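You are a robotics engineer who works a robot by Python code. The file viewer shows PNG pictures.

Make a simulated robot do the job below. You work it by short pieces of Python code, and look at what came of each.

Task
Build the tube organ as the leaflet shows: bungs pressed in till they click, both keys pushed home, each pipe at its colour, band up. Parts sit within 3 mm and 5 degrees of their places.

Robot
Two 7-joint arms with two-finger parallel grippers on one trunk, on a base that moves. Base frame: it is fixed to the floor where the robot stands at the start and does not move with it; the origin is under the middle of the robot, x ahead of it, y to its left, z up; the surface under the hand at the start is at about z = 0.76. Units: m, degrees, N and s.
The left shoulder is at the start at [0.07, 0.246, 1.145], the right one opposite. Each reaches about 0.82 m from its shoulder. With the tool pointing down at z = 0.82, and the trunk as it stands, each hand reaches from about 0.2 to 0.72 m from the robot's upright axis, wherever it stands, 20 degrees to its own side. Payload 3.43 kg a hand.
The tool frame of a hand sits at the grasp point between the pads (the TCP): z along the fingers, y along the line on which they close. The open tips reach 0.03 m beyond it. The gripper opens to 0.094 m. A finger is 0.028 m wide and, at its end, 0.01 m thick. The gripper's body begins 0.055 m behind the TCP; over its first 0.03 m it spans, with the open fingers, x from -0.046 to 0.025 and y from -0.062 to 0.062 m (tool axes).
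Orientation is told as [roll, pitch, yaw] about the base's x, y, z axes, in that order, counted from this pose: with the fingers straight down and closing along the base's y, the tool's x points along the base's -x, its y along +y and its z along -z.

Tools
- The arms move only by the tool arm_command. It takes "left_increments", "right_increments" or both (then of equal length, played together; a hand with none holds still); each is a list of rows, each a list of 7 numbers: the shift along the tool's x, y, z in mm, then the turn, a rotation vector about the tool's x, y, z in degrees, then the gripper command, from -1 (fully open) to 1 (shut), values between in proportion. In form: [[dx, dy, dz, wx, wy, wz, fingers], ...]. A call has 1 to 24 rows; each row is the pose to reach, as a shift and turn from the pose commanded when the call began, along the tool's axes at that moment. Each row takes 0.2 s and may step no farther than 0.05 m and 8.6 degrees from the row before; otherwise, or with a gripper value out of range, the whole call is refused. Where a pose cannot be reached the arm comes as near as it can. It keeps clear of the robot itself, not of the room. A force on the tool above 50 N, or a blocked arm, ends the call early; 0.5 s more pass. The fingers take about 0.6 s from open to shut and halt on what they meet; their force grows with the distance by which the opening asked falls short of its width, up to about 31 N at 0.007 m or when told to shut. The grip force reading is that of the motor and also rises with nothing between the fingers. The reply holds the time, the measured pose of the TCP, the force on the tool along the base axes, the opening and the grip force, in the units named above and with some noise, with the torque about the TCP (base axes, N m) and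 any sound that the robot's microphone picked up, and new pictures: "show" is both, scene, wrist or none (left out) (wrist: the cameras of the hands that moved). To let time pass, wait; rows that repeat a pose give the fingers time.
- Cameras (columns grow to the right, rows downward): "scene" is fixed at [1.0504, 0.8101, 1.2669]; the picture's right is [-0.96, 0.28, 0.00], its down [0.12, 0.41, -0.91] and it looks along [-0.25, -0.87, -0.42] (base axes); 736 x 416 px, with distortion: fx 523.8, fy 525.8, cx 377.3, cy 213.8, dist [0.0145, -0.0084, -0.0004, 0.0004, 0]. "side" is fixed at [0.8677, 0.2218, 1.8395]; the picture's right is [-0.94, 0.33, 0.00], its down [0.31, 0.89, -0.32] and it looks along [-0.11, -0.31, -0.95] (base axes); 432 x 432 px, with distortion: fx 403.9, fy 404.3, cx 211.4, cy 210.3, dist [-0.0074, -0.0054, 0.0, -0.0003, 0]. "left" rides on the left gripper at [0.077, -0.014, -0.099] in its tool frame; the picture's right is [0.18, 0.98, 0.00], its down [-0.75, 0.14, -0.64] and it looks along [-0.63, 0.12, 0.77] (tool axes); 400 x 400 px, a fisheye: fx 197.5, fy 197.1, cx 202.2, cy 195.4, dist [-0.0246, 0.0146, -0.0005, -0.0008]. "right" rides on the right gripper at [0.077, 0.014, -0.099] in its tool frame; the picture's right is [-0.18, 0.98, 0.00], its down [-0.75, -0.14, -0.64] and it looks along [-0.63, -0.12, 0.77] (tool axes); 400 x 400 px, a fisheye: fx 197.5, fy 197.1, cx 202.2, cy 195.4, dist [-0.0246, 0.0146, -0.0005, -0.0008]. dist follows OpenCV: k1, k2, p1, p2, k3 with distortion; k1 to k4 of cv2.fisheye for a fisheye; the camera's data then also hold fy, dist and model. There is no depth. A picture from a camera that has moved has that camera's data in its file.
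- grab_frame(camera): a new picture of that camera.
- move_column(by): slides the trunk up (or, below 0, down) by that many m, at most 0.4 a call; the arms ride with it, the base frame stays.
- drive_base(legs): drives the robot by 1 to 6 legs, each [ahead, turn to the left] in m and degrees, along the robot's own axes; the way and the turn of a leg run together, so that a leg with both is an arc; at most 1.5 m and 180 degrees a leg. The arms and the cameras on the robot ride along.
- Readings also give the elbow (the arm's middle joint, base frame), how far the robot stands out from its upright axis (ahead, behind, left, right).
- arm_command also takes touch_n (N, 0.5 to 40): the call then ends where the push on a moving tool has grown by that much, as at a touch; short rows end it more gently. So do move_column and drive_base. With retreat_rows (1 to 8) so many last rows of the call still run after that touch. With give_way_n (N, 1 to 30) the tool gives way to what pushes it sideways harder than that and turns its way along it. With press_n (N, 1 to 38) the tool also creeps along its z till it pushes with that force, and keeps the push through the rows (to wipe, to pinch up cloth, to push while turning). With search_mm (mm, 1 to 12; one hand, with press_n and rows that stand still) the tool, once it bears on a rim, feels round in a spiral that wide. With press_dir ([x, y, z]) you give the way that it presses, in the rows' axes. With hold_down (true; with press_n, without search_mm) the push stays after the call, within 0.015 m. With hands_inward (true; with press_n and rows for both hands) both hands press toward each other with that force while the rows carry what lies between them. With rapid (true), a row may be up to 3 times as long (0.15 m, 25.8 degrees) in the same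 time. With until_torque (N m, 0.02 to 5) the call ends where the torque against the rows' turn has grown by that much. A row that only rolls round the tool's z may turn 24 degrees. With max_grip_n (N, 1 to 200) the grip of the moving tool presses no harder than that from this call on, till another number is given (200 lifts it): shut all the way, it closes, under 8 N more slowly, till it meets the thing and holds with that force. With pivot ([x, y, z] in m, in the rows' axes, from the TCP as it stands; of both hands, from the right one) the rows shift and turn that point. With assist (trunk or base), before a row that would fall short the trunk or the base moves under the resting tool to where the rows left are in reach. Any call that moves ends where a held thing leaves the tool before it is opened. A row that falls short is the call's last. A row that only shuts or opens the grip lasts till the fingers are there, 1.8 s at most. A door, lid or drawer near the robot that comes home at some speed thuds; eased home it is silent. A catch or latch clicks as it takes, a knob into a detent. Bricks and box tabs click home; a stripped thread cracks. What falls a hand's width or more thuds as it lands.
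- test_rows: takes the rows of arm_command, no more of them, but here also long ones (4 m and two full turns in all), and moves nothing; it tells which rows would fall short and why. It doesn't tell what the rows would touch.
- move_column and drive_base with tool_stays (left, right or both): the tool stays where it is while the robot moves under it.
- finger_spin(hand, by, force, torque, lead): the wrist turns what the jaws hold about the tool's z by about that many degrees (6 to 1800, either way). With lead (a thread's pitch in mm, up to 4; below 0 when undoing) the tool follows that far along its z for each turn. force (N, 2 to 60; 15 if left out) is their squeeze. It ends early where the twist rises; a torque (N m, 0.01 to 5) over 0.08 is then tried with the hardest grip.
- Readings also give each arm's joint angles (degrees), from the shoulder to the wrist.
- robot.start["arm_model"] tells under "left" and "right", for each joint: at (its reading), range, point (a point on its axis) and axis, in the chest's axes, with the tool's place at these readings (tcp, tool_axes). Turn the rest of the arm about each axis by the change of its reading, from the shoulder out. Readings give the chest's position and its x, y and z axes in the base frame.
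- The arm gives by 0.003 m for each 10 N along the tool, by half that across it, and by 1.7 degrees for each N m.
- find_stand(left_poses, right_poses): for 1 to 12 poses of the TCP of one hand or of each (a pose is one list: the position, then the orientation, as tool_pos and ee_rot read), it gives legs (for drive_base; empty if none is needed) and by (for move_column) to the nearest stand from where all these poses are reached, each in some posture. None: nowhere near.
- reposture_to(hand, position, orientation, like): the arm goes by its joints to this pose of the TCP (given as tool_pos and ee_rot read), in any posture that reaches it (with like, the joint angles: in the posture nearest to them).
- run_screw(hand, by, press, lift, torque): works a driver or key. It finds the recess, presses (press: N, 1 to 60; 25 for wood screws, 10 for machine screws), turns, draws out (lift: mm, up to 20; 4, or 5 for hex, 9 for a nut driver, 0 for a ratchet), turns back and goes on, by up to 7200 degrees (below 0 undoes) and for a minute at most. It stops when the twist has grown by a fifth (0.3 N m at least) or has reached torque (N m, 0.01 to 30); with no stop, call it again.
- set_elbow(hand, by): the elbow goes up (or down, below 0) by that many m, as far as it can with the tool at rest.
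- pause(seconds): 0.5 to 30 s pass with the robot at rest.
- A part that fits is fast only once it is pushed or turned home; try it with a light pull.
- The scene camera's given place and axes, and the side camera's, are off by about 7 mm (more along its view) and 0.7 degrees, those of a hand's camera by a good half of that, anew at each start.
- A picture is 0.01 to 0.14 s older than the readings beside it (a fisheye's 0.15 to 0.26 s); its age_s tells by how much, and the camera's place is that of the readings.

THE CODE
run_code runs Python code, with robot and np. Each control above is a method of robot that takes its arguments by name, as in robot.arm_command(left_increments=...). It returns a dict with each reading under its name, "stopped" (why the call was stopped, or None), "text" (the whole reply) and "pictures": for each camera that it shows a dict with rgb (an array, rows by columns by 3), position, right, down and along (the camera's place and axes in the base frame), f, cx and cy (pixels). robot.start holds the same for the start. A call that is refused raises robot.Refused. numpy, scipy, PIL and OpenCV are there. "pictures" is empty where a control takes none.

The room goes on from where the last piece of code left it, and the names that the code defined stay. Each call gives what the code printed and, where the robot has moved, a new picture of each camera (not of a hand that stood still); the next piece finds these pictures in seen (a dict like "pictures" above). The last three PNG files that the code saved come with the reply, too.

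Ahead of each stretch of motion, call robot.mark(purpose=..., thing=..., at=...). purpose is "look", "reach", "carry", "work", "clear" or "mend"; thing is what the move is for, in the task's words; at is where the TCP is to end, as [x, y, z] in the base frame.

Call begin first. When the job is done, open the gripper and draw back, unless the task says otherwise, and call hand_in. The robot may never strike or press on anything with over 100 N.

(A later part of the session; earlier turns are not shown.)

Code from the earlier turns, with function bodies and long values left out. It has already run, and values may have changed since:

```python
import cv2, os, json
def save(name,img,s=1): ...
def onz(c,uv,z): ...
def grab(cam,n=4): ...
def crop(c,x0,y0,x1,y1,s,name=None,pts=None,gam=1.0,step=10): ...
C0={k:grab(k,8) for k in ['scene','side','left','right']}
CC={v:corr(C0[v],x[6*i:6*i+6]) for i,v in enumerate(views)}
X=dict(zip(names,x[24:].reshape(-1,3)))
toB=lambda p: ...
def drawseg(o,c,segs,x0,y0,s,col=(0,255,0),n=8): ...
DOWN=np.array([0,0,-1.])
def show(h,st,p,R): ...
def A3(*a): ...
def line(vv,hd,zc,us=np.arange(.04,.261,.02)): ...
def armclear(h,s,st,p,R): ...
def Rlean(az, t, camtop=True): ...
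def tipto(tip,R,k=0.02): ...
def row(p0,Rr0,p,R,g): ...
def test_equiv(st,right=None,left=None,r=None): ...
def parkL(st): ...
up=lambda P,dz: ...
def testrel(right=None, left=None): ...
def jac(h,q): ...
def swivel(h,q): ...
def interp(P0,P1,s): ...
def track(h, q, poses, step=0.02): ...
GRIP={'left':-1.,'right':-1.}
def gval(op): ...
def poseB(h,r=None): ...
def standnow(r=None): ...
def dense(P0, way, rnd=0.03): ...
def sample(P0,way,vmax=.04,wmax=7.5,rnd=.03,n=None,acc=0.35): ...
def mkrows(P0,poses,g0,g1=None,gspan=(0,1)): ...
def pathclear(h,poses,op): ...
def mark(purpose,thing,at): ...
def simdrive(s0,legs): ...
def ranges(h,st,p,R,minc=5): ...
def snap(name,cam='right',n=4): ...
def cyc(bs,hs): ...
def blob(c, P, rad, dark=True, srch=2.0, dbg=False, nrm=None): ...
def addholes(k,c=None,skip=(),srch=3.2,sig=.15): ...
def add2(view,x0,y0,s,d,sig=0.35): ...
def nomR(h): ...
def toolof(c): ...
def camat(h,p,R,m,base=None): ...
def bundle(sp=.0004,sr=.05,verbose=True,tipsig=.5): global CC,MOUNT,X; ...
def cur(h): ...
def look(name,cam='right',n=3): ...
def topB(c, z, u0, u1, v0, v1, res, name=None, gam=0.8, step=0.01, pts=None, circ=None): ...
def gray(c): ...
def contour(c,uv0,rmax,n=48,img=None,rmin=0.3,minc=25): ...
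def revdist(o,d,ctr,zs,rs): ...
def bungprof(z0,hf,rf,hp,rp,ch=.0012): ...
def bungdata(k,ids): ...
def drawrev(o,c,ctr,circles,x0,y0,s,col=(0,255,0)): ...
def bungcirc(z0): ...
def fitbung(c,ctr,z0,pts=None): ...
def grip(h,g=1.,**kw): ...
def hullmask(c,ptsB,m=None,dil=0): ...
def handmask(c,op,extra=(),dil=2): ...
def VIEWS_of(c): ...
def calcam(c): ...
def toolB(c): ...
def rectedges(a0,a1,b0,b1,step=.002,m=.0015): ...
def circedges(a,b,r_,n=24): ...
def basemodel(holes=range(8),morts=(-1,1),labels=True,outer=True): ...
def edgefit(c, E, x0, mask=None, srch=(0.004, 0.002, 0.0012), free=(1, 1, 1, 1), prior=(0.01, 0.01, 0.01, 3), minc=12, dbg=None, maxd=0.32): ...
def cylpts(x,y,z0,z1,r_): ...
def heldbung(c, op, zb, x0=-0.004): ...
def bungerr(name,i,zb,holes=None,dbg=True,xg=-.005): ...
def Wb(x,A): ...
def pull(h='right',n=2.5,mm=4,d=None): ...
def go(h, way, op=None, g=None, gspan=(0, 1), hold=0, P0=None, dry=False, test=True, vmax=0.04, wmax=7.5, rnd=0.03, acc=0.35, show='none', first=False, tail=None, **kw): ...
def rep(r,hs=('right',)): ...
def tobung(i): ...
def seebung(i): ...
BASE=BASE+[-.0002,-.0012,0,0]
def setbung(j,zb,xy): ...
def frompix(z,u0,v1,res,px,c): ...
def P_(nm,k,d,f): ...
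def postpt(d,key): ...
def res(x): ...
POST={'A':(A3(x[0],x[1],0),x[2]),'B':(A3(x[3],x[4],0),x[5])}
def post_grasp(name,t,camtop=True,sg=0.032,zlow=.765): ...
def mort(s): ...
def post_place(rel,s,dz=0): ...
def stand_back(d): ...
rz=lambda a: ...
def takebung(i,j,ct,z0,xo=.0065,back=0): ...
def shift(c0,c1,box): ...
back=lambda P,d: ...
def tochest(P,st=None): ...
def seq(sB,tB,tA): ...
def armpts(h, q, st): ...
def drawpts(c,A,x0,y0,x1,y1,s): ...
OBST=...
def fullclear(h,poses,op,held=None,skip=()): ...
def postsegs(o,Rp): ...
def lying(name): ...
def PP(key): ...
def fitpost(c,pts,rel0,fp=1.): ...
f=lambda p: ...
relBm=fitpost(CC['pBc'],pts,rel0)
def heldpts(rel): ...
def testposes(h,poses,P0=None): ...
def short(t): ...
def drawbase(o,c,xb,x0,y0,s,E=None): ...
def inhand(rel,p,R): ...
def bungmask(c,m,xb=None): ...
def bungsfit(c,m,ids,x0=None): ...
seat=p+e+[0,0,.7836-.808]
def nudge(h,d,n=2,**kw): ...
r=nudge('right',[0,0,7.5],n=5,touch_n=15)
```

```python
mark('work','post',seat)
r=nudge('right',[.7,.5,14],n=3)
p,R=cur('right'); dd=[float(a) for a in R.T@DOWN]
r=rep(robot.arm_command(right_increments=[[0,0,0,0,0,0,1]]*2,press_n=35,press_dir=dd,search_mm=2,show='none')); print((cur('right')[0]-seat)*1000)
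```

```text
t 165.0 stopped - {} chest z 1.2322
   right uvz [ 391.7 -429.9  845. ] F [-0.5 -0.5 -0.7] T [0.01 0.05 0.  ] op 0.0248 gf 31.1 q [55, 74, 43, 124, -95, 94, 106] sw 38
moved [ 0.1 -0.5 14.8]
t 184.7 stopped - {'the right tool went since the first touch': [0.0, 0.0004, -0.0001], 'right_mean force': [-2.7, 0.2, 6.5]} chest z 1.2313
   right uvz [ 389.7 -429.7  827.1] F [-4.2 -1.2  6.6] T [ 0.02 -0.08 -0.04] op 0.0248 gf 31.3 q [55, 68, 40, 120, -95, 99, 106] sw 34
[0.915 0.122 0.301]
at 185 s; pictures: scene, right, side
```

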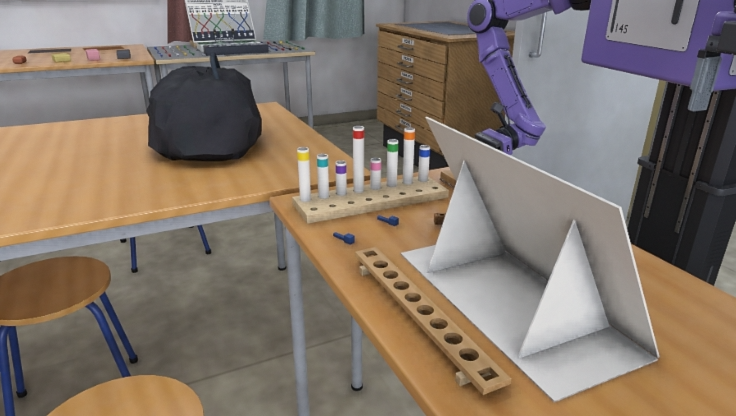

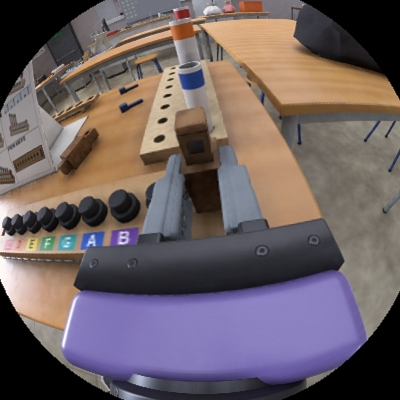

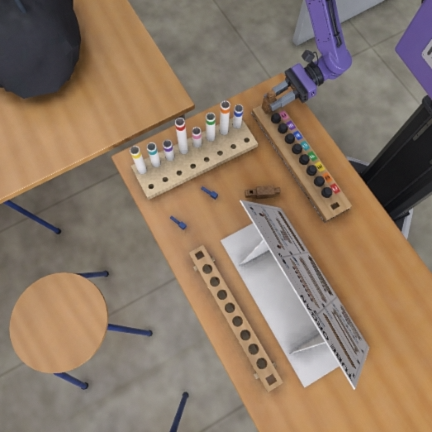

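```python
p,R=cur('right'); dd=[float(a) for a in R.T@DOWN]
r=rep(robot.arm_command(right_increments=[[0,0,0,0,0,0,1]]*4,press_n=35,press_dir=dd,show='none')); print((cur('right')[0]-seat)*1000)
c=look('pBs2'); m=handmask(c,.0248,[heldpts(relBm)],dil=1)
xb1,q,_=edgefit(c,basemodel(holes=[],morts=[]),BASE,bungmask(c,m),prior=(.005,.005,.002,.2),maxd=.4)
p,R=toolB(c); o,Rp=inhand(relBm,p,R); print(q,xb1,'shoulder - mortise',(o-Wb(xb1,np.array([0,-.175])))*1000,Rp[:,2])
sd=grab('side',4); print('base shift',shift(C0['side'],sd,(318,200,352,222))[0])
save('a.png',np.hstack([crop(CC['pBs'],170,95,240,240,7,gam=.6),crop(c,170,95,240,240,7,gam=.6)]))
```

```text
t 185.8 stopped - {'right_mean force': [-5.9, -3.9, 22.0]} chest z 1.2318
   right uvz [ 389.8 -428.5  822.9] F [-6.  -4.6 26.9] T [ 0.02 -0.55 -0.04] op 0.025 gf 31.4 q [54, 66, 41, 118, -96, 101, 107] sw 32
[ 0.472 -0.241 -2.078]
(110, 0.26) [ 0.412 -0.263  0.788  0.479] shoulder - mortise [ 2.764  6.974 -5.809] [-0.028 -0.001  1.   ]
base shift [-0.14  1.3 ]
at 186 s; pictures: scene, side, a.png
```

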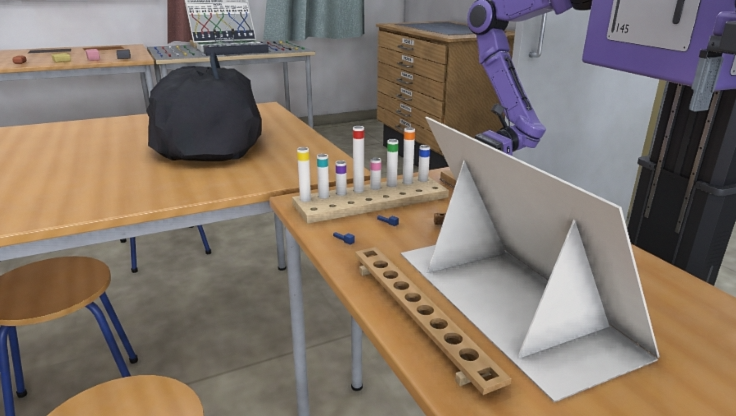

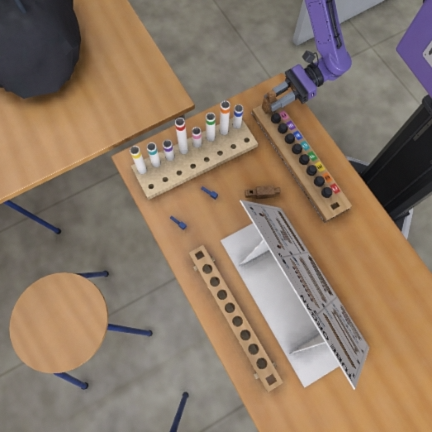

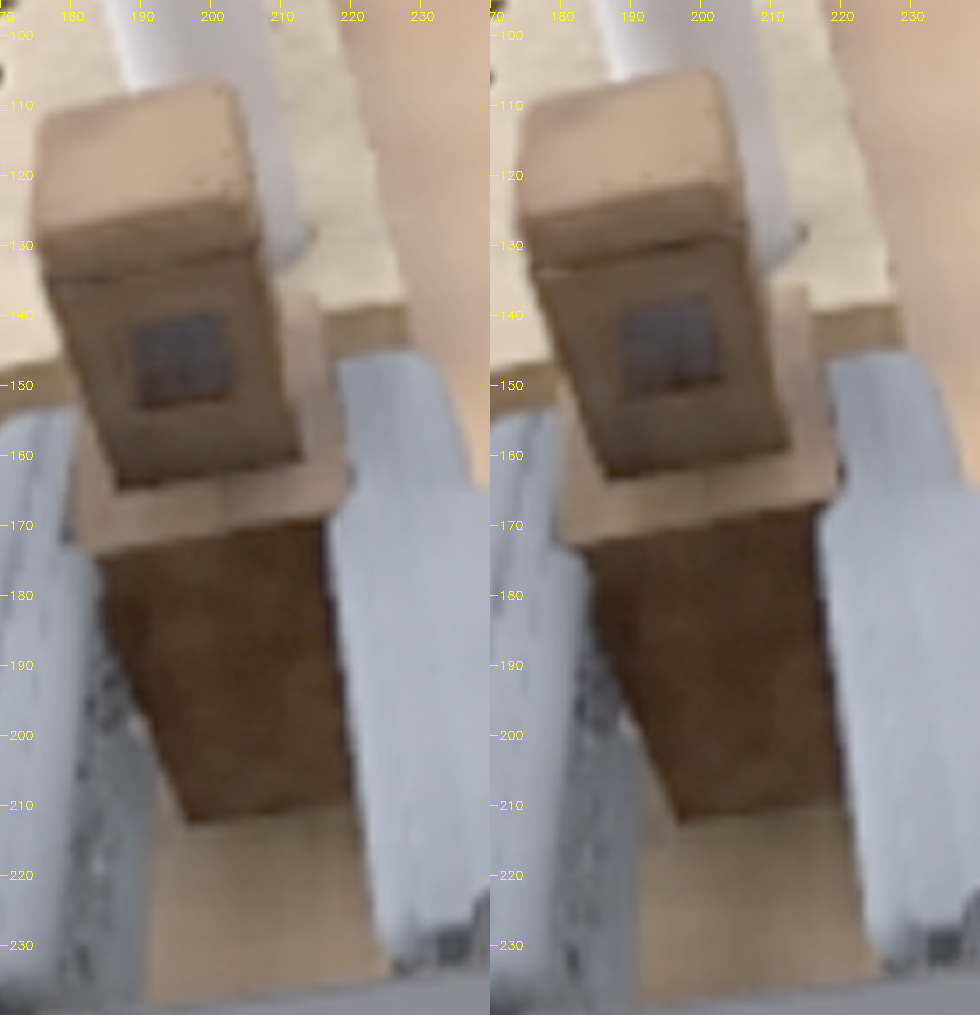

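```python
POST['A']=(POST['A'][0],POST['A'][1])
pA,RA,relA=post_grasp('A',30,sg=.033); preA=back((pA,RA),.045)
P0=cur('right'); p0=P0[0]
OBST['post0']=((.398,-.445,.78),(.430,-.417,.866))
for mp,ln in ((A3(.50,-.30,.92),Rlean(-10,25)),(A3(.52,-.30,.93),Rlean(20,30)),(A3(.50,-.28,.91),Rlean(10,35))):
    way=[(p0+[0,0,.075],P0[1]),(mp,ln),(preA[0]+[0,0,.02],RA),preA]; rn=[.012,.1,.02]
    ps=sample(P0,way,.04,8,rn,acc=.45); print(len(ps),short(testposes('right',(ps+[(pA,RA)])[-24:],P0))); fullclear('right',ps+[(pA,RA)],.038)
```

```text
17 every row is in reach
{'arm': {}, 'hand': {'leaf': (23, 17), 'table': (7, 17), 'organ': (38, 0), 'bungs': (16, 0), 'post0': (4, 0)}} end q [67. 10. 78. 46. 80. 97. 21.] sw [34. 74. 85. 84. 85. 84.] err 0.0
19 every row is in reach
{'arm': {}, 'hand': {'leaf': (23, 19), 'table': (7, 19), 'organ': (37, 0), 'bungs': (15, 0), 'post0': (4, 0)}} end q [72.  9. 67. 46. 93. 92. 21.] sw [34. 69. 81. 75. 74. 74. 72.] err 0.0
18 every row is in reach
{'arm': {}, 'hand': {'leaf': (23, 18), 'table': (7, 18), 'organ': (37, 0), 'bungs': (15, 0), 'post0': (4, 0)}} end q [70. 10. 72. 46. 87. 95. 21.] sw [34. 72. 83. 80. 80. 79. 79.] err 0.0
at 186 s; pictures: scene, side
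```

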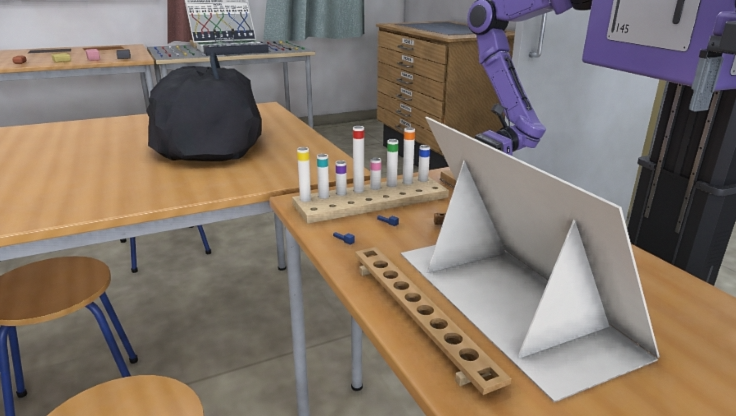

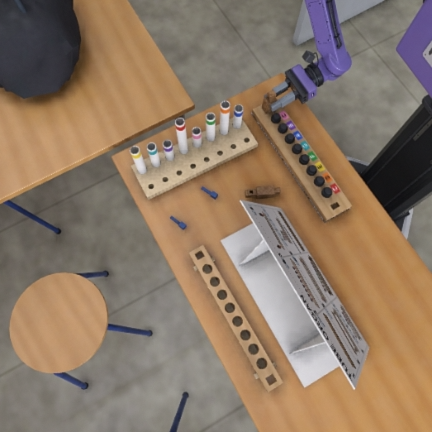

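```python
mark('clear','post',p0+[0,0,.075])
r=nudge('right',[-1.2,-.6,7],n=2)
P0=cur('right'); p0=P0[0]
way=[(p0+[0,0,.075],P0[1]),(A3(.51,-.29,.92),Rlean(15,32)),(preA[0]+[0,0,.02],RA),preA]; rn=[.012,.1,.02]
mark('reach','post',pA)
go('right',way,op=.039,first=.034,gspan=(.3,.8),rnd=rn,wmax=8,acc=.45,hold=2)
c=look('pApre')
o=crop(c,140,80,280,220,6,gam=.7); o2=o.copy(); drawseg(o,c,postsegs(*lying('A')),140,80,6); save('a.png',np.hstack([o,o2]))
print('A',toB(blob(c,X['pAh'],.0048,srch=2.5)[1]-X['pAh'])*1000)
```

```text
t 186.6 stopped - {} chest z 1.2313
   right uvz [ 391.3 -429.3  823.9] F [-0.7  1.4  1.2] T [ 0.1  -0.02  0.03] op 0.025 gf 31.7 q [56, 68, 40, 119, -95, 99, 107] sw 33
moved [0.9 1.4 1.3]
t 191.3 stopped - {'right_mean force': [0.4, 0.1, -0.6]} chest z 1.2285
   right uvz [ 597.6 -228.1  839.2] F [-0.4 -0.  -0.2] T [-0.02  0.01  0.02] op 0.039 gf 0.0 q [76, 11, 69, 48, 91, 98, 20] sw 75
      cam-pose [ 599.1 -228.7  838. ] off aim [-0.6  0.5 -0.7] [ 0.14  0.19 -0.25]
A [-3.209  1.64   0.   ]
at 191 s; pictures: scene, right, left, side, a.png
```

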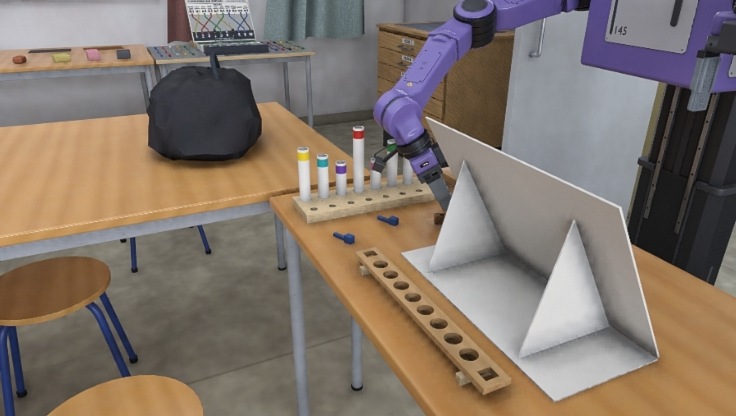

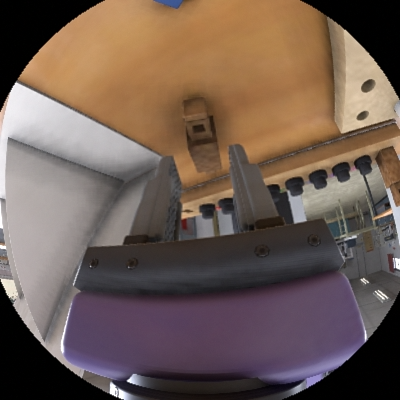

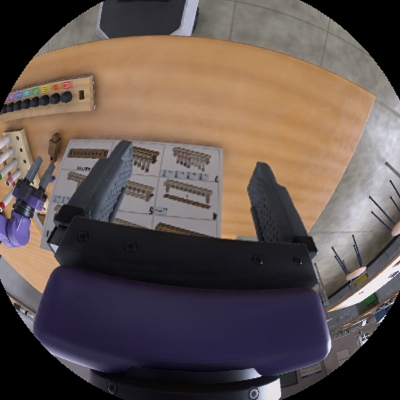

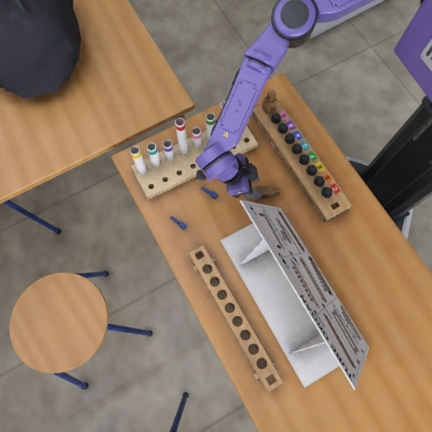

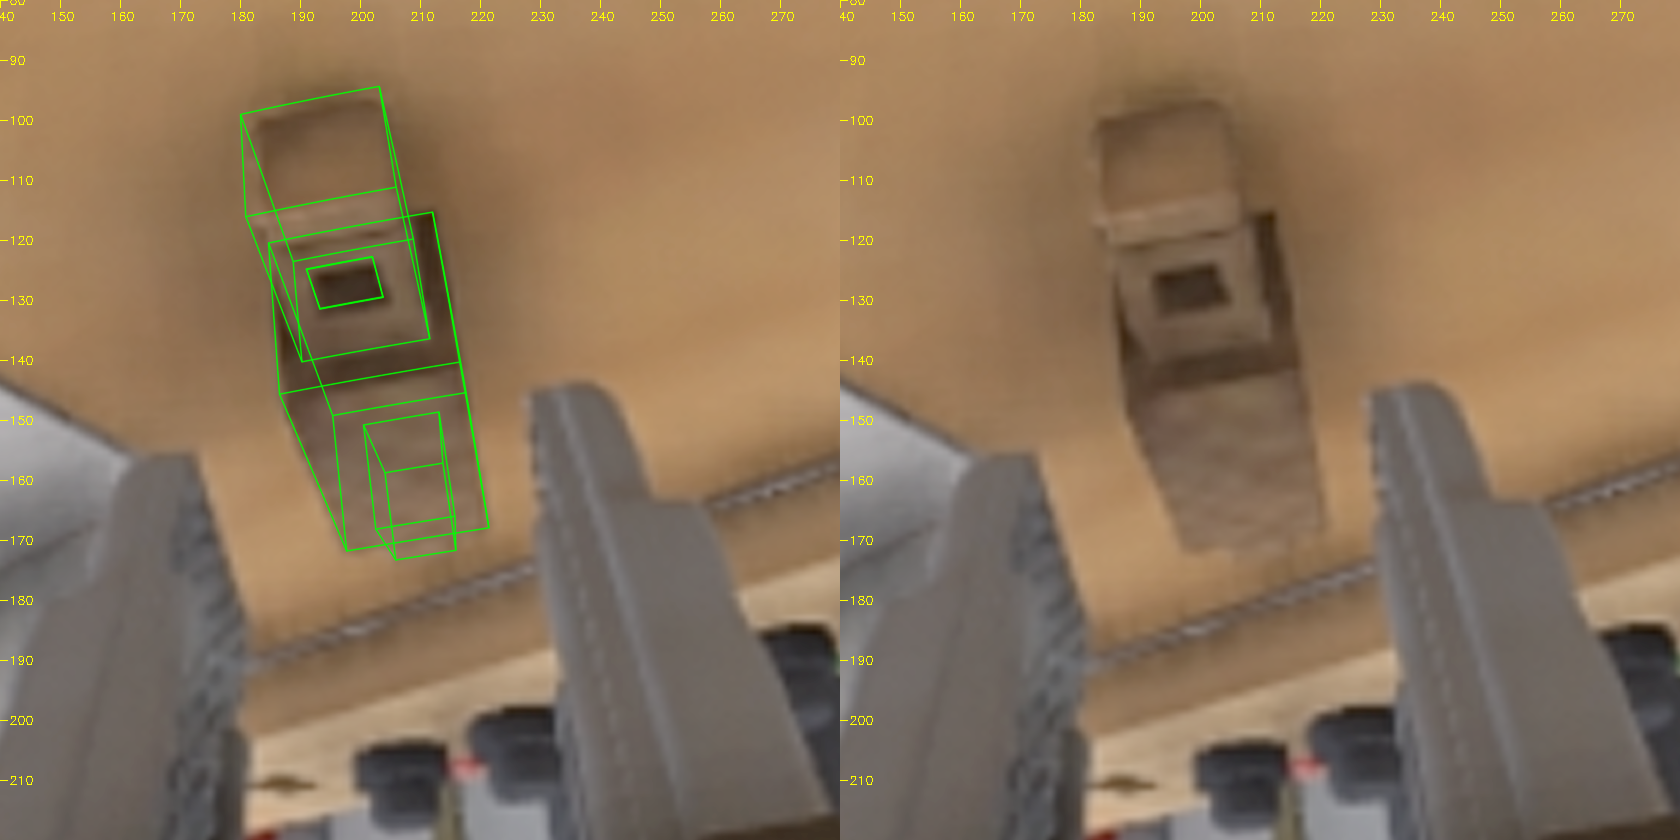

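```python
def sidecam(n=6): return dict(CC['side'],rgb=grab('side',n)['rgb'])
def basefrom(c,x0,bungs=True,extra=None):
    m=np.zeros(c['rgb'].shape[:2],np.uint8)
    if bungs: m=bungmask(c,m,x0)
    if extra is not None: m=np.maximum(m,extra)
    xb,q,_=edgefit(c,basemodel(holes=[] if bungs else range(8),morts=[]),x0,m,srch=(.006,.004,.003),free=(1,1,0,1),prior=(.02,.02,.01,5),maxd=2,minc=8)
    return xb,q
m0=np.zeros((432,432),np.uint8); cv2.fillPoly(m0,[np.array([[285,165],[318,148],[325,128],[432,128],[432,190],[350,190],[340,232],[300,240]])],1)
xs0,q=basefrom(CC['side'],BASE,False,m0); print('start',xs0*[1e3,1e3,1e3,1],q,'BASE',BASE*[1e3,1e3,1e3,1])
sd=sidecam(); xs1,q=basefrom(sd,BASE+[.002,0,0,-.5]); print('now',xs1*[1e3,1e3,1e3,1],q)
xs2,q=basefrom(sd,BASE+[-.002,0,0,.5]); print('now',xs2*[1e3,1e3,1e3,1],q)
o=crop(sd,245,80,360,230,7); drawbase(o,sd,BASE,245,80,7); save('a.png',o)
```

```text
start [ 414.308 -254.872  782.876   -0.26 ] (288, 0.12) BASE [ 413.959 -256.255  782.876   -0.39 ]
now [ 414.718 -254.944  782.876   -0.395] (292, 0.14)
now [ 414.756 -255.039  782.876   -0.389] (266, 0.13)
at 191 s; pictures: a.png
```

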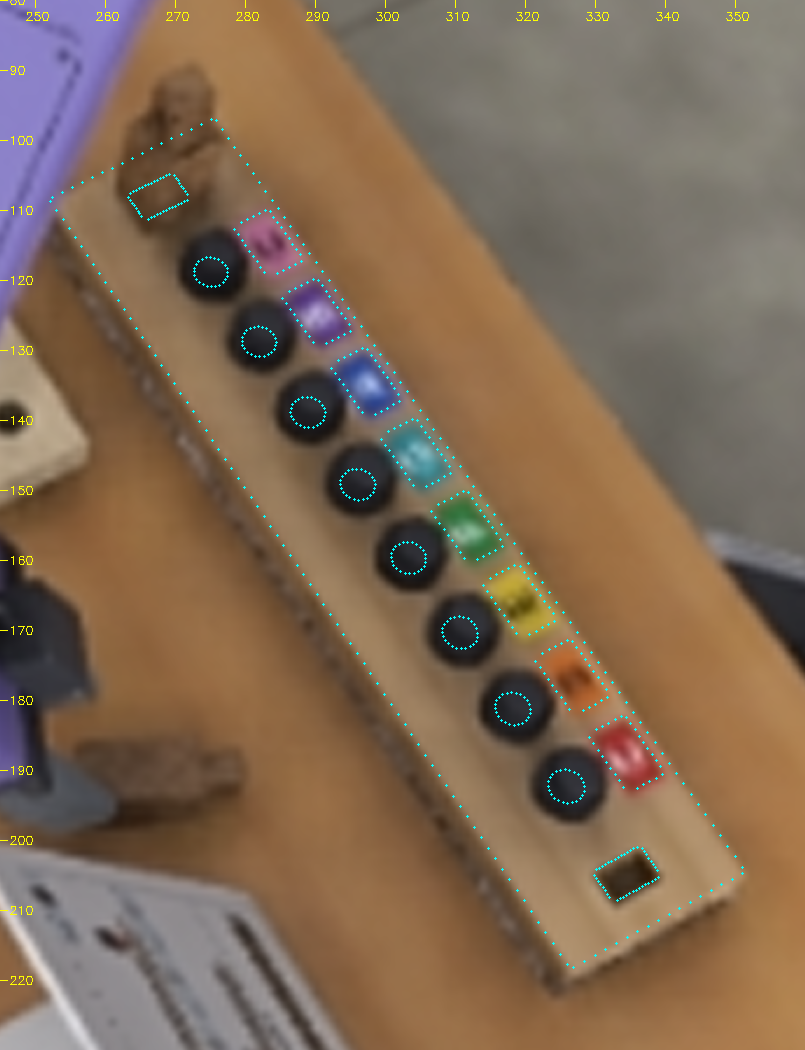

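```python
BASE=BASE+[.0003,.0003,.0003,0]
go('right',[(pA+[-.0003,-.0004,0],RA)],vmax=.015,acc=.5,hold=1,tail=[1.,1.,1.])
c=look('pAc')
o=crop(c,140,80,280,240,6,gam=.7); o2=o.copy(); drawseg(o,c,postsegs(*lying('A')),140,80,6); save('a.png',np.hstack([o,o2]))
```

```text
t 193.4 stopped - {'right_mean force': [-0.3, -0.1, -0.1]} chest z 1.2285
   right uvz [ 580.5 -220.6  799.5] F [ 0.2 -0.3 -1.1] T [-0.02  0.03  0.01] op 0.025 gf 30.9 q [72, 10, 69, 48, 91, 93, 23] sw 76
      cam-pose [ 582.1 -221.6  799. ] off aim [ 3.2 -1.1 -0.7] [-0.03 -0.32 -0.08]
at 193 s; pictures: scene, right, side, a.png
```

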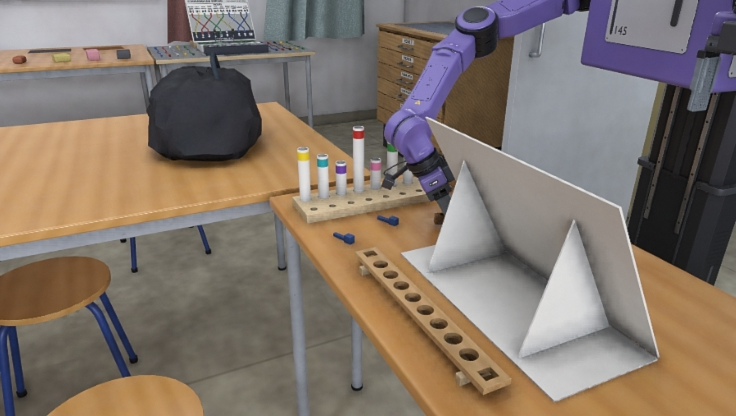

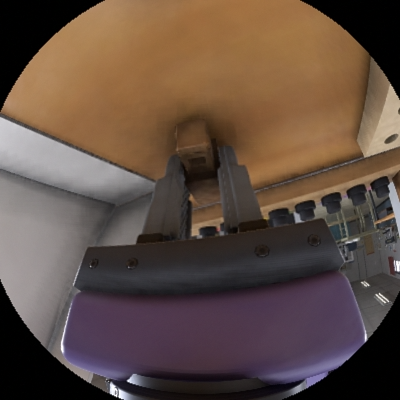

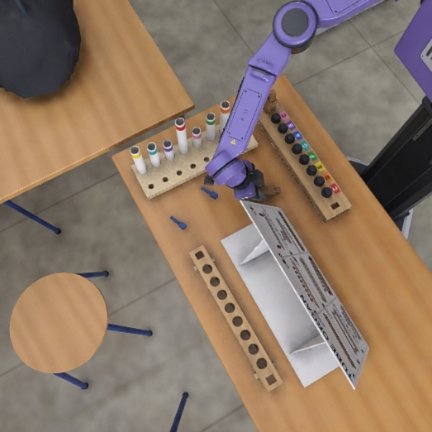

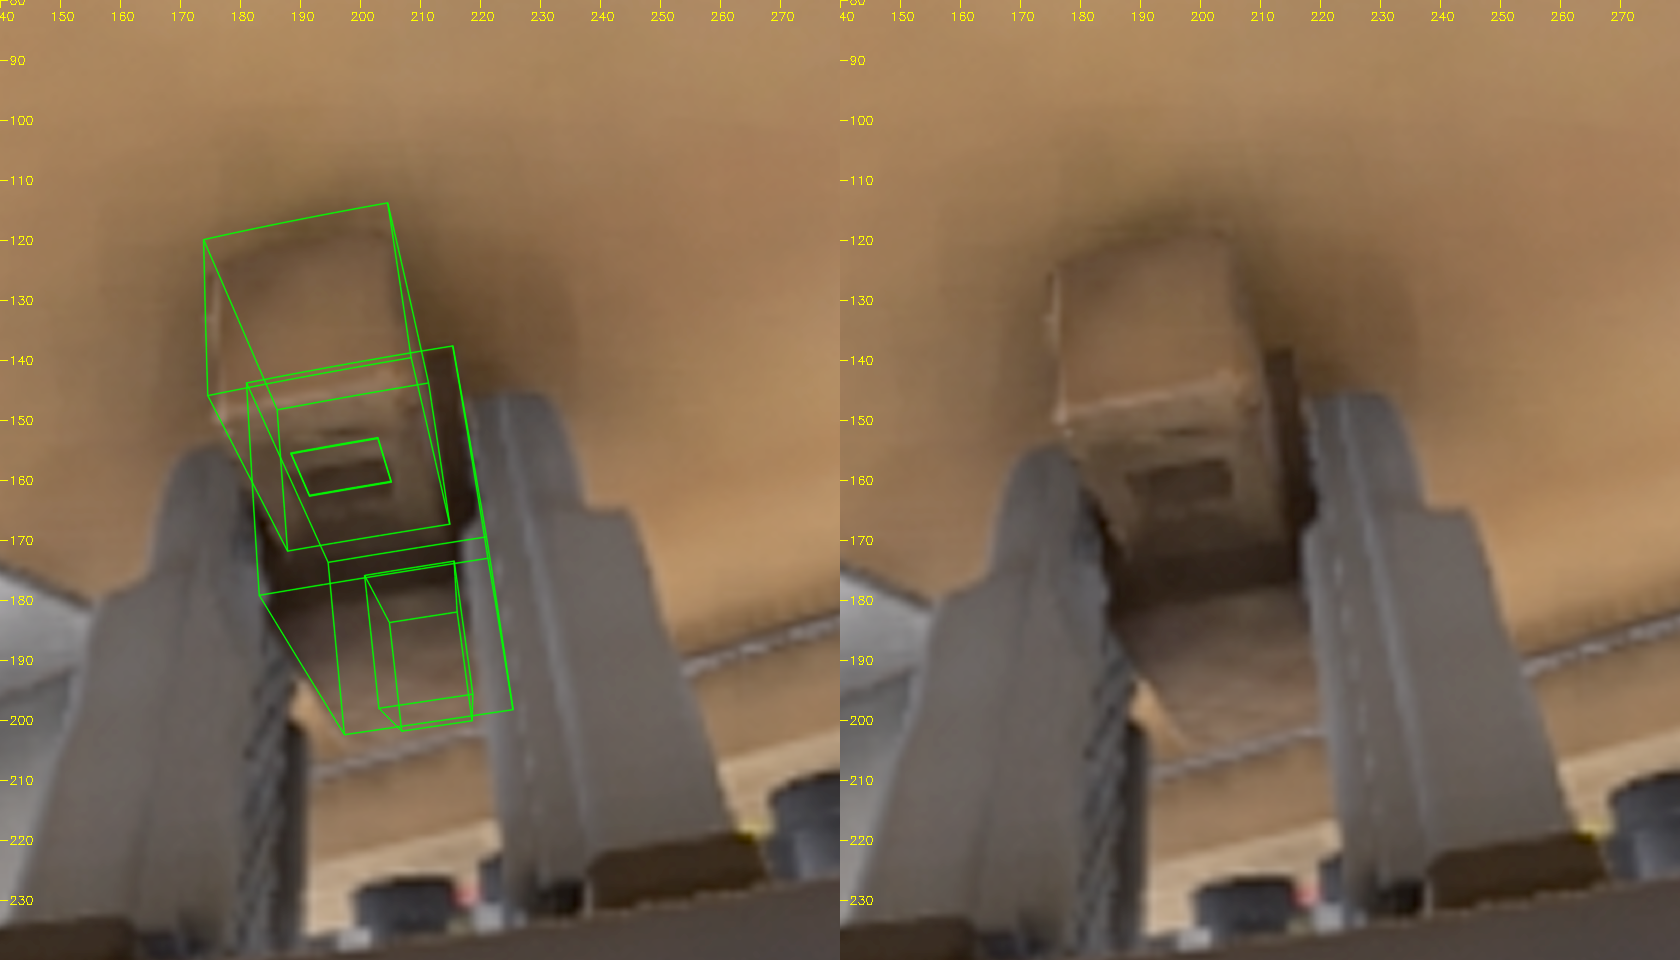

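```python
p,R=toolB(CC['pAc']); ol,Rl=lying('A'); rel0=(Rl.T@(p-ol),Rl.T@R); print(rel0[0],relA[0],Rl.T@R[:,1])
pts=[(('hc',-1,1),f((1125,474))),(('hc',1,1),f((1226,457))),(('hc',1,-1),f((1234,494))),(('hc',-1,-1),f((1135,512))),(('b1',1,-1),f((1293,347))),(('b0',-1,1),f((1187,746))),(('t',-1,1),f((1060,417))),(('t',1,1),f((1240,380))),(('t',-1,-1),f((1056,268)))]
sg=np.sign((Rl.T@R[:,1])[1]); pts=[((k,a*sg,b),uv) for (k,a,b),uv in pts]
relAm=fitpost(CC['pAc'],pts,rel0); print(relAm)
TA=post_place(relAm,1); HP=heldpts(relAm); P0=cur('right'); p0=P0[0]
for mp,ln in ((A3(.50,-.19,.90),Rlean(-10,22)),(A3(.49,-.18,.89),Rlean(20,25)),(A3(.48,-.16,.89),Rlean(0,35))):
    way=[(p0+[0,-.003,.045],P0[1]),(mp,ln),up(TA,.055),up(TA,.025)]; rn=[.02,.1,.022]
    ps=sample(P0,way,.04,8,rn,acc=.45); print(len(ps),short(testposes('right',(ps+[TA,up(TA,.07)])[-24:],P0))); fullclear('right',ps+[TA],.025,HP)
```

```text
[0.025 0.    0.051] [0.026 0.    0.048] [-0.002  1.    -0.001]
shift [-2.99  -0.119  2.086] [-0.033  0.08  -0.384] res px [[1.2, -0.2], [-1.2, 0.1], [-0.2, 0.9], [2.7, 0.3], [-0.0, 1.5], [-0.1, -0.2], [-0.0, -0.4], [0.2, 0.0], [-0.4, -1.0]]
(array([0.025, 0.001, 0.055]), array([[-0.497,  0.001, -0.868],
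       [ 0.007,  1.   , -0.003],
       [ 0.868, -0.007, -0.497]]))
15 every row is in reach
{'arm': {}, 'hand': {'leaf': (24, 0), 'table': (23, 0), 'organ': (28, 15), 'bungs': (9, 15)}, 'held': {'leaf': (37, 0), 'table': (7, 15), 'organ': (0, 15), 'bungs': (14, 15)}} end q [ 78. -21.  39. 108. -20. 129. 104.] sw [76. 76. 73. 68. 59. 73.] err 0.0
16 every row is in reach
{'arm': {}, 'hand': {'leaf': (24, 2), 'table': (24, 0), 'organ': (28, 16), 'bungs': (9, 16)}, 'held': {'leaf': (37, 0), 'table': (7, 16), 'organ': (0, 16), 'bungs': (13, 12)}} end q [ 79. -23.  38. 108. -18. 128. 106.] sw [76. 77. 76. 74. 73. 70.] err 0.0
15 every row is in reach
{'arm': {}, 'hand': {'leaf': (23, 2), 'table': (23, 0), 'organ': (28, 15), 'bungs': (9, 15)}, 'held': {'leaf': (37, 0), 'table': (7, 15), 'organ': (0, 15), 'bungs': (14, 15)}} end q [ 80. -23.  38. 108. -18. 127. 107.] sw [76. 77. 74. 69. 62. 70.] err 0.0
at 193 s; pictures: scene, side
```

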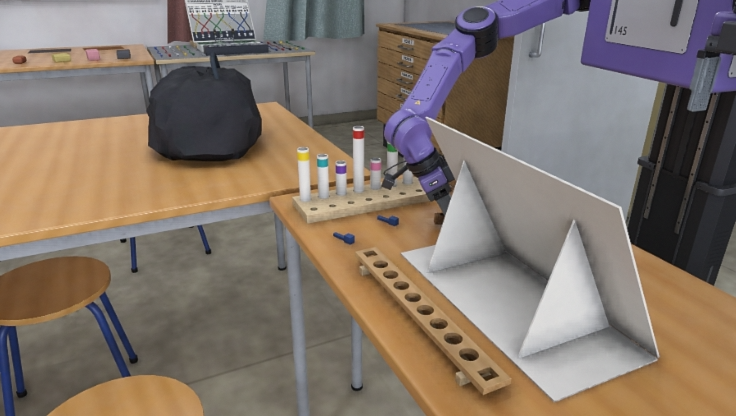

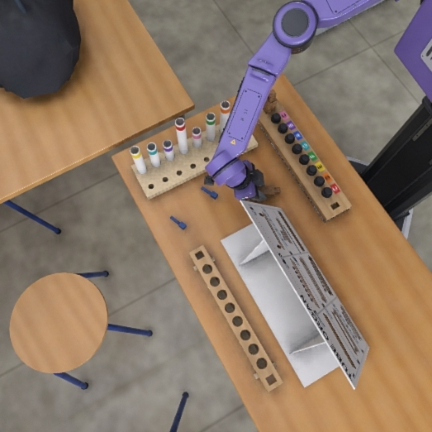

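```python
way=[(p0+[0,-.003,.045],P0[1]),(A3(.50,-.19,.905),Rlean(-10,22)),up(TA,.058),up(TA,.024)]; rn=[.02,.1,.022]
mark('carry','post',TA[0])
go('right',way,rnd=rn,wmax=7.5,hold=2)
c=look('pAh'); p,R=toolB(c)
o=crop(c,110,90,290,250,4.5,gam=.7); o2=o.copy(); drawseg(o,c,postsegs(*inhand(relAm,p,R)),110,90,4.5); drawbase(o,c,BASE,110,90,4.5); save('a.png',np.hstack([o,o2]))
cl=look('pAhL','left'); o=crop(cl,55,60,115,125,11,gam=.7); o2=o.copy(); drawseg(o,cl,postsegs(*inhand(relAm,p,R)),55,60,11); drawbase(o,cl,BASE,55,60,11); save('b.png',np.hstack([o,o2]))
```

```text
t 197.3 stopped - {'right_mean force': [0.0, 0.7, -0.7]} chest z 1.232
   right uvz [390.  -82.9 860.2] F [-0.3 -0.2 -0.3] T [-0.02  0.01 -0.03] op 0.0249 gf 30.7 q [83, -22, 41, 112, -17, 129, 106] sw 70
      cam-pose [389.4 -84.9 860.3] off aim [-1.  -3.6 -1.6] [-0.09  0.4   0.07]
at 197 s; pictures: scene, right, side, a.png, b.png
```

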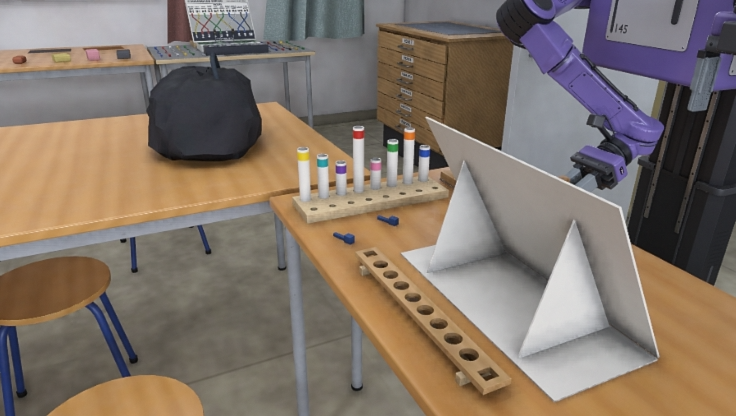

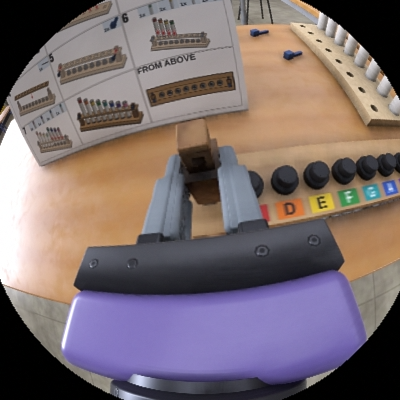

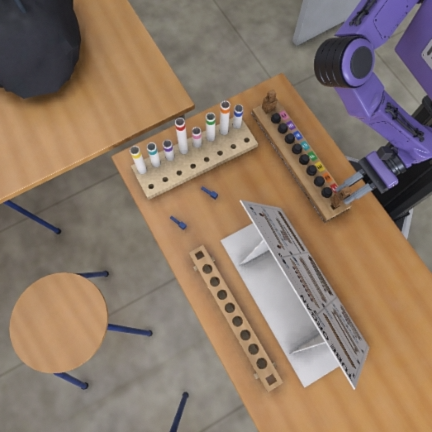

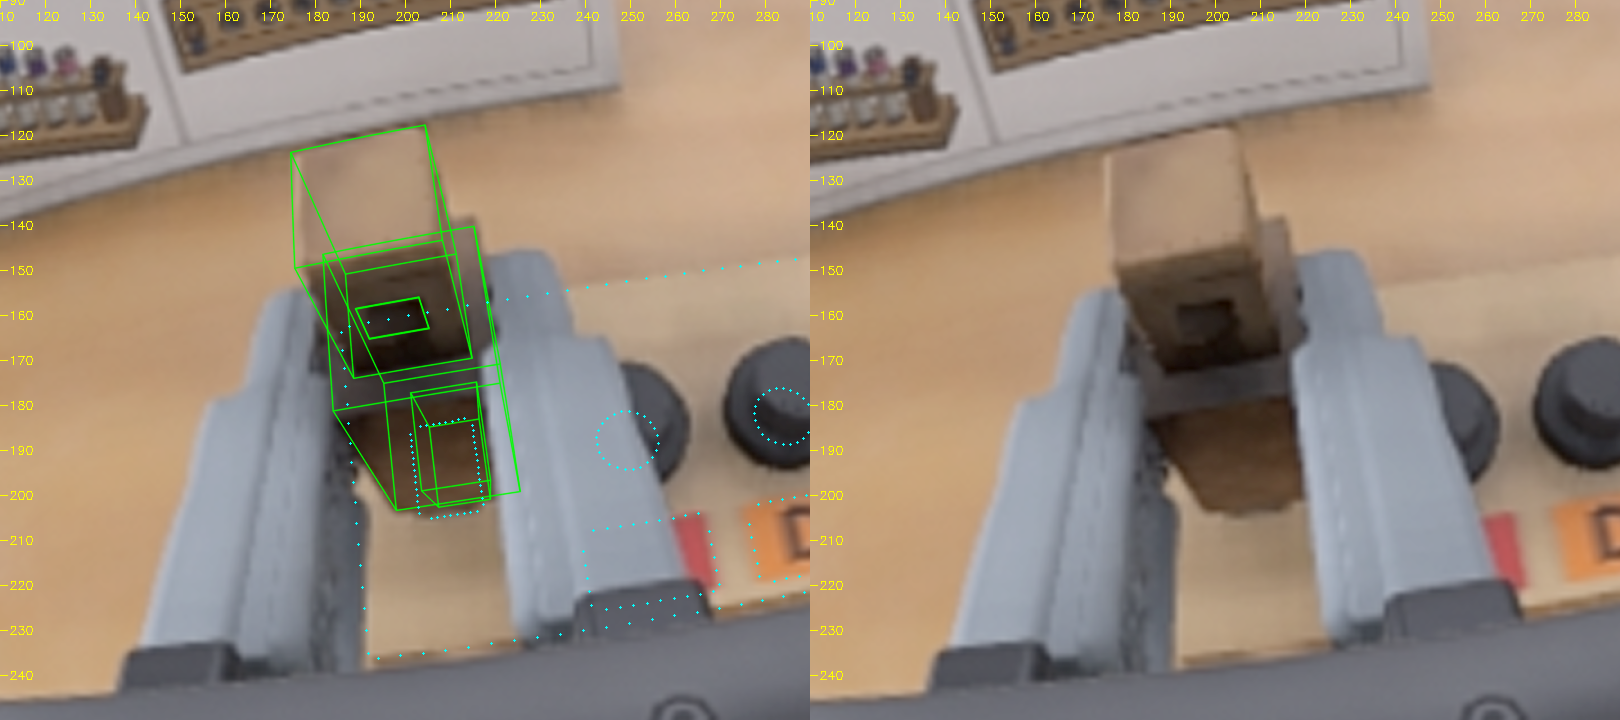

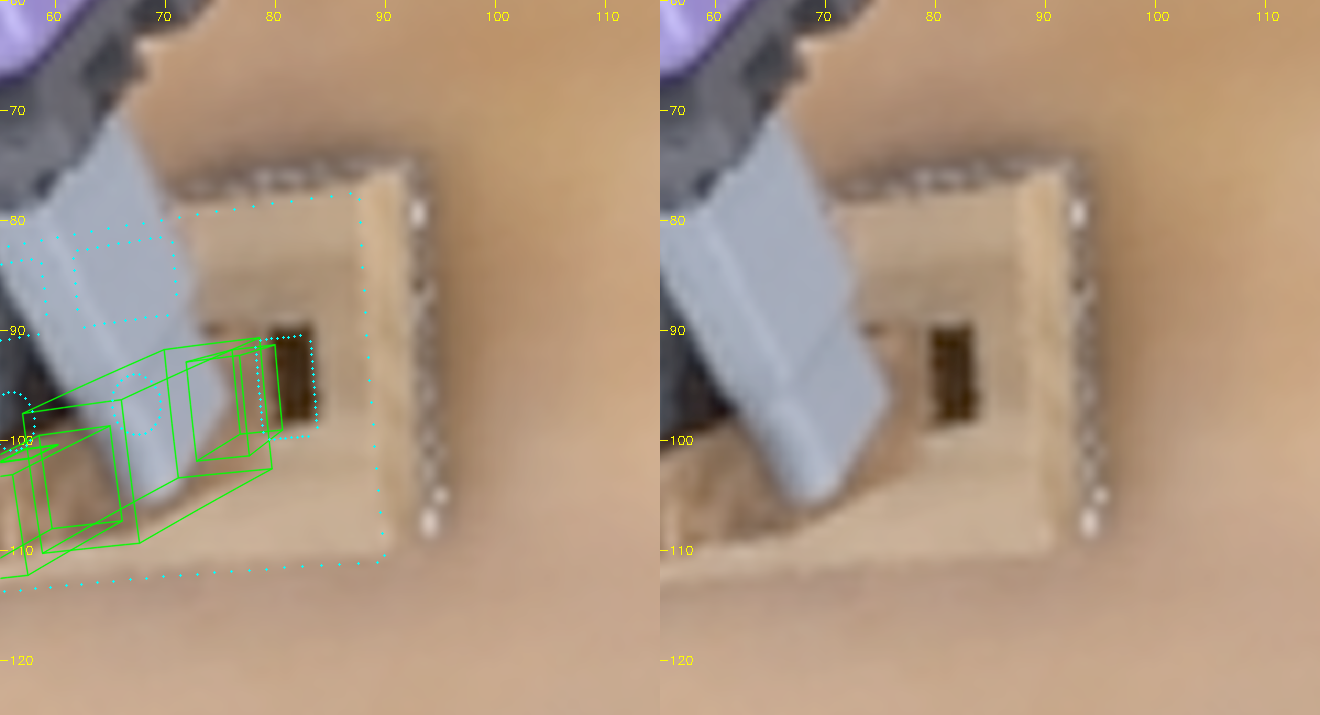

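```python
m=handmask(c,.0249,[heldpts(relAm)],dil=1)
xb1,q,_=edgefit(c,basemodel(holes=[]),BASE,bungmask(c,m),prior=(.005,.005,.002,.2),dbg=('a.png',180,130,400,245,6),maxd=.35); print(xb1,q,Wb(xb1,np.array([0,.175]))*1000)
xb2,n,q=bungsfit(c,m,range(3,8)); print(xb2,n,q,Wb(xb2,np.array([0,.175]))*1000)
o,Rp=inhand(relAm,p,R); print('foot',(o+Rp@A3(0,0,-.016))*1000,Rp.round(4))
for z in (.806,.809): print('shoulder corner',toB(onz(c,(197.8,204),z))*1000)
```

```text
[ 0.415 -0.255  0.784 -0.228] (205, 0.14) [415.284 -79.753 784.007]
[ 0.415 -0.255  0.783 -0.247] 274 0.35 [415.868 -80.319 783.236]
foot [413.97  -84.592 789.446] [[-1.    -0.005  0.007]
 [ 0.006 -1.     0.002]
 [ 0.007  0.002  1.   ]]
shoulder corner [399.084 -71.845 806.   ]
shoulder corner [398.1   -72.316 809.   ]
at 197 s; pictures: a.png
```

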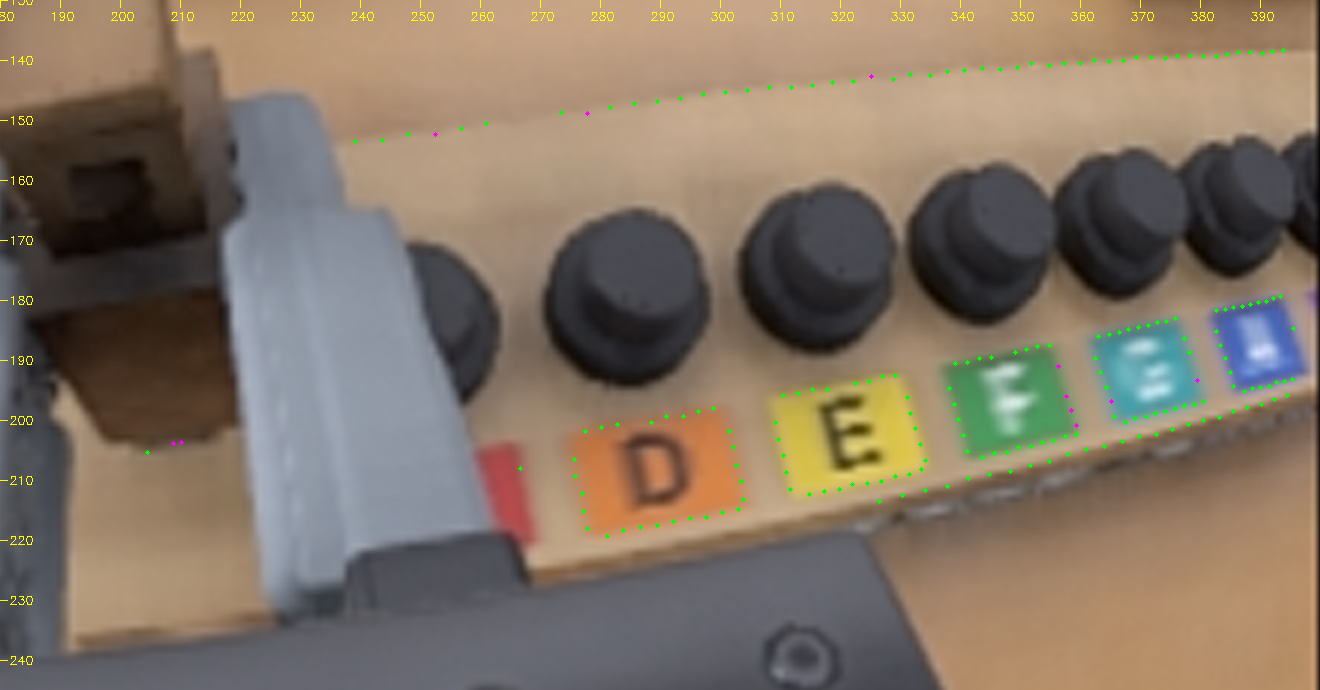

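```python
e=A3(.0017,.0046,0); seat=p+e+[0,0,-.023]; TAl=(seat,TA[1])
mark('work','post',seat)
r=go('right',[up(TAl,.0205),up(TAl,-.006)],vmax=.004,rnd=.002,acc=.6,touch_n=10)
r=rep(robot.pause(seconds=.5))
c=look('pAs'); m=handmask(c,.0249,[heldpts(relAm)],dil=1)
xb1,q,_=edgefit(c,basemodel(holes=[],morts=[]),BASE,bungmask(c,m),prior=(.005,.005,.002,.2),maxd=.35)
p,R=toolB(c); o,Rp=inhand(relAm,p,R); print(q,'shoulder - mortise',(o-Wb(xb1,np.array([0,.175])))*1000,Rp[:,2])
cl=look('pAsL','left'); save('b.png',np.hstack([crop(cl,55,60,115,125,11,gam=.7),crop(c,160,110,250,240,5.5,gam=.7)]))
```

```text
t 198.9 stopped stopped in row 6 (right hand): the force on the tool changed by as much as was asked; the commanded pose now l {} chest z 1.2289
   right uvz [390.9 -78.2 852.8] F [ 0.7 -1.   1.4] T [-0.03 -0.04 -0.01] op 0.0249 gf 30.9 q [79, -20, 42, 110, -23, 131, 100] sw 75
      cam-pose [391.3 -78.7 853.2] off aim [ 0.2  1.6 21.9] [ 0.08 -0.06  0.13]
t 199.4 stopped - {'right_mean force': [0.4, -0.3, 0.7]} chest z 1.2291
   right uvz [390.7 -78.3 852.8] F [ 0.3 -0.9  0.3] T [-0.02 -0.01  0.01] op 0.0249 gf 30.8 q [79, -20, 42, 110, -23, 131, 100] sw 75
(198, 0.15) shoulder - mortise [ 0.445  2.079 13.195] [-0.002 -0.003  1.   ]
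at 199 s; pictures: scene, right, side, b.png
```

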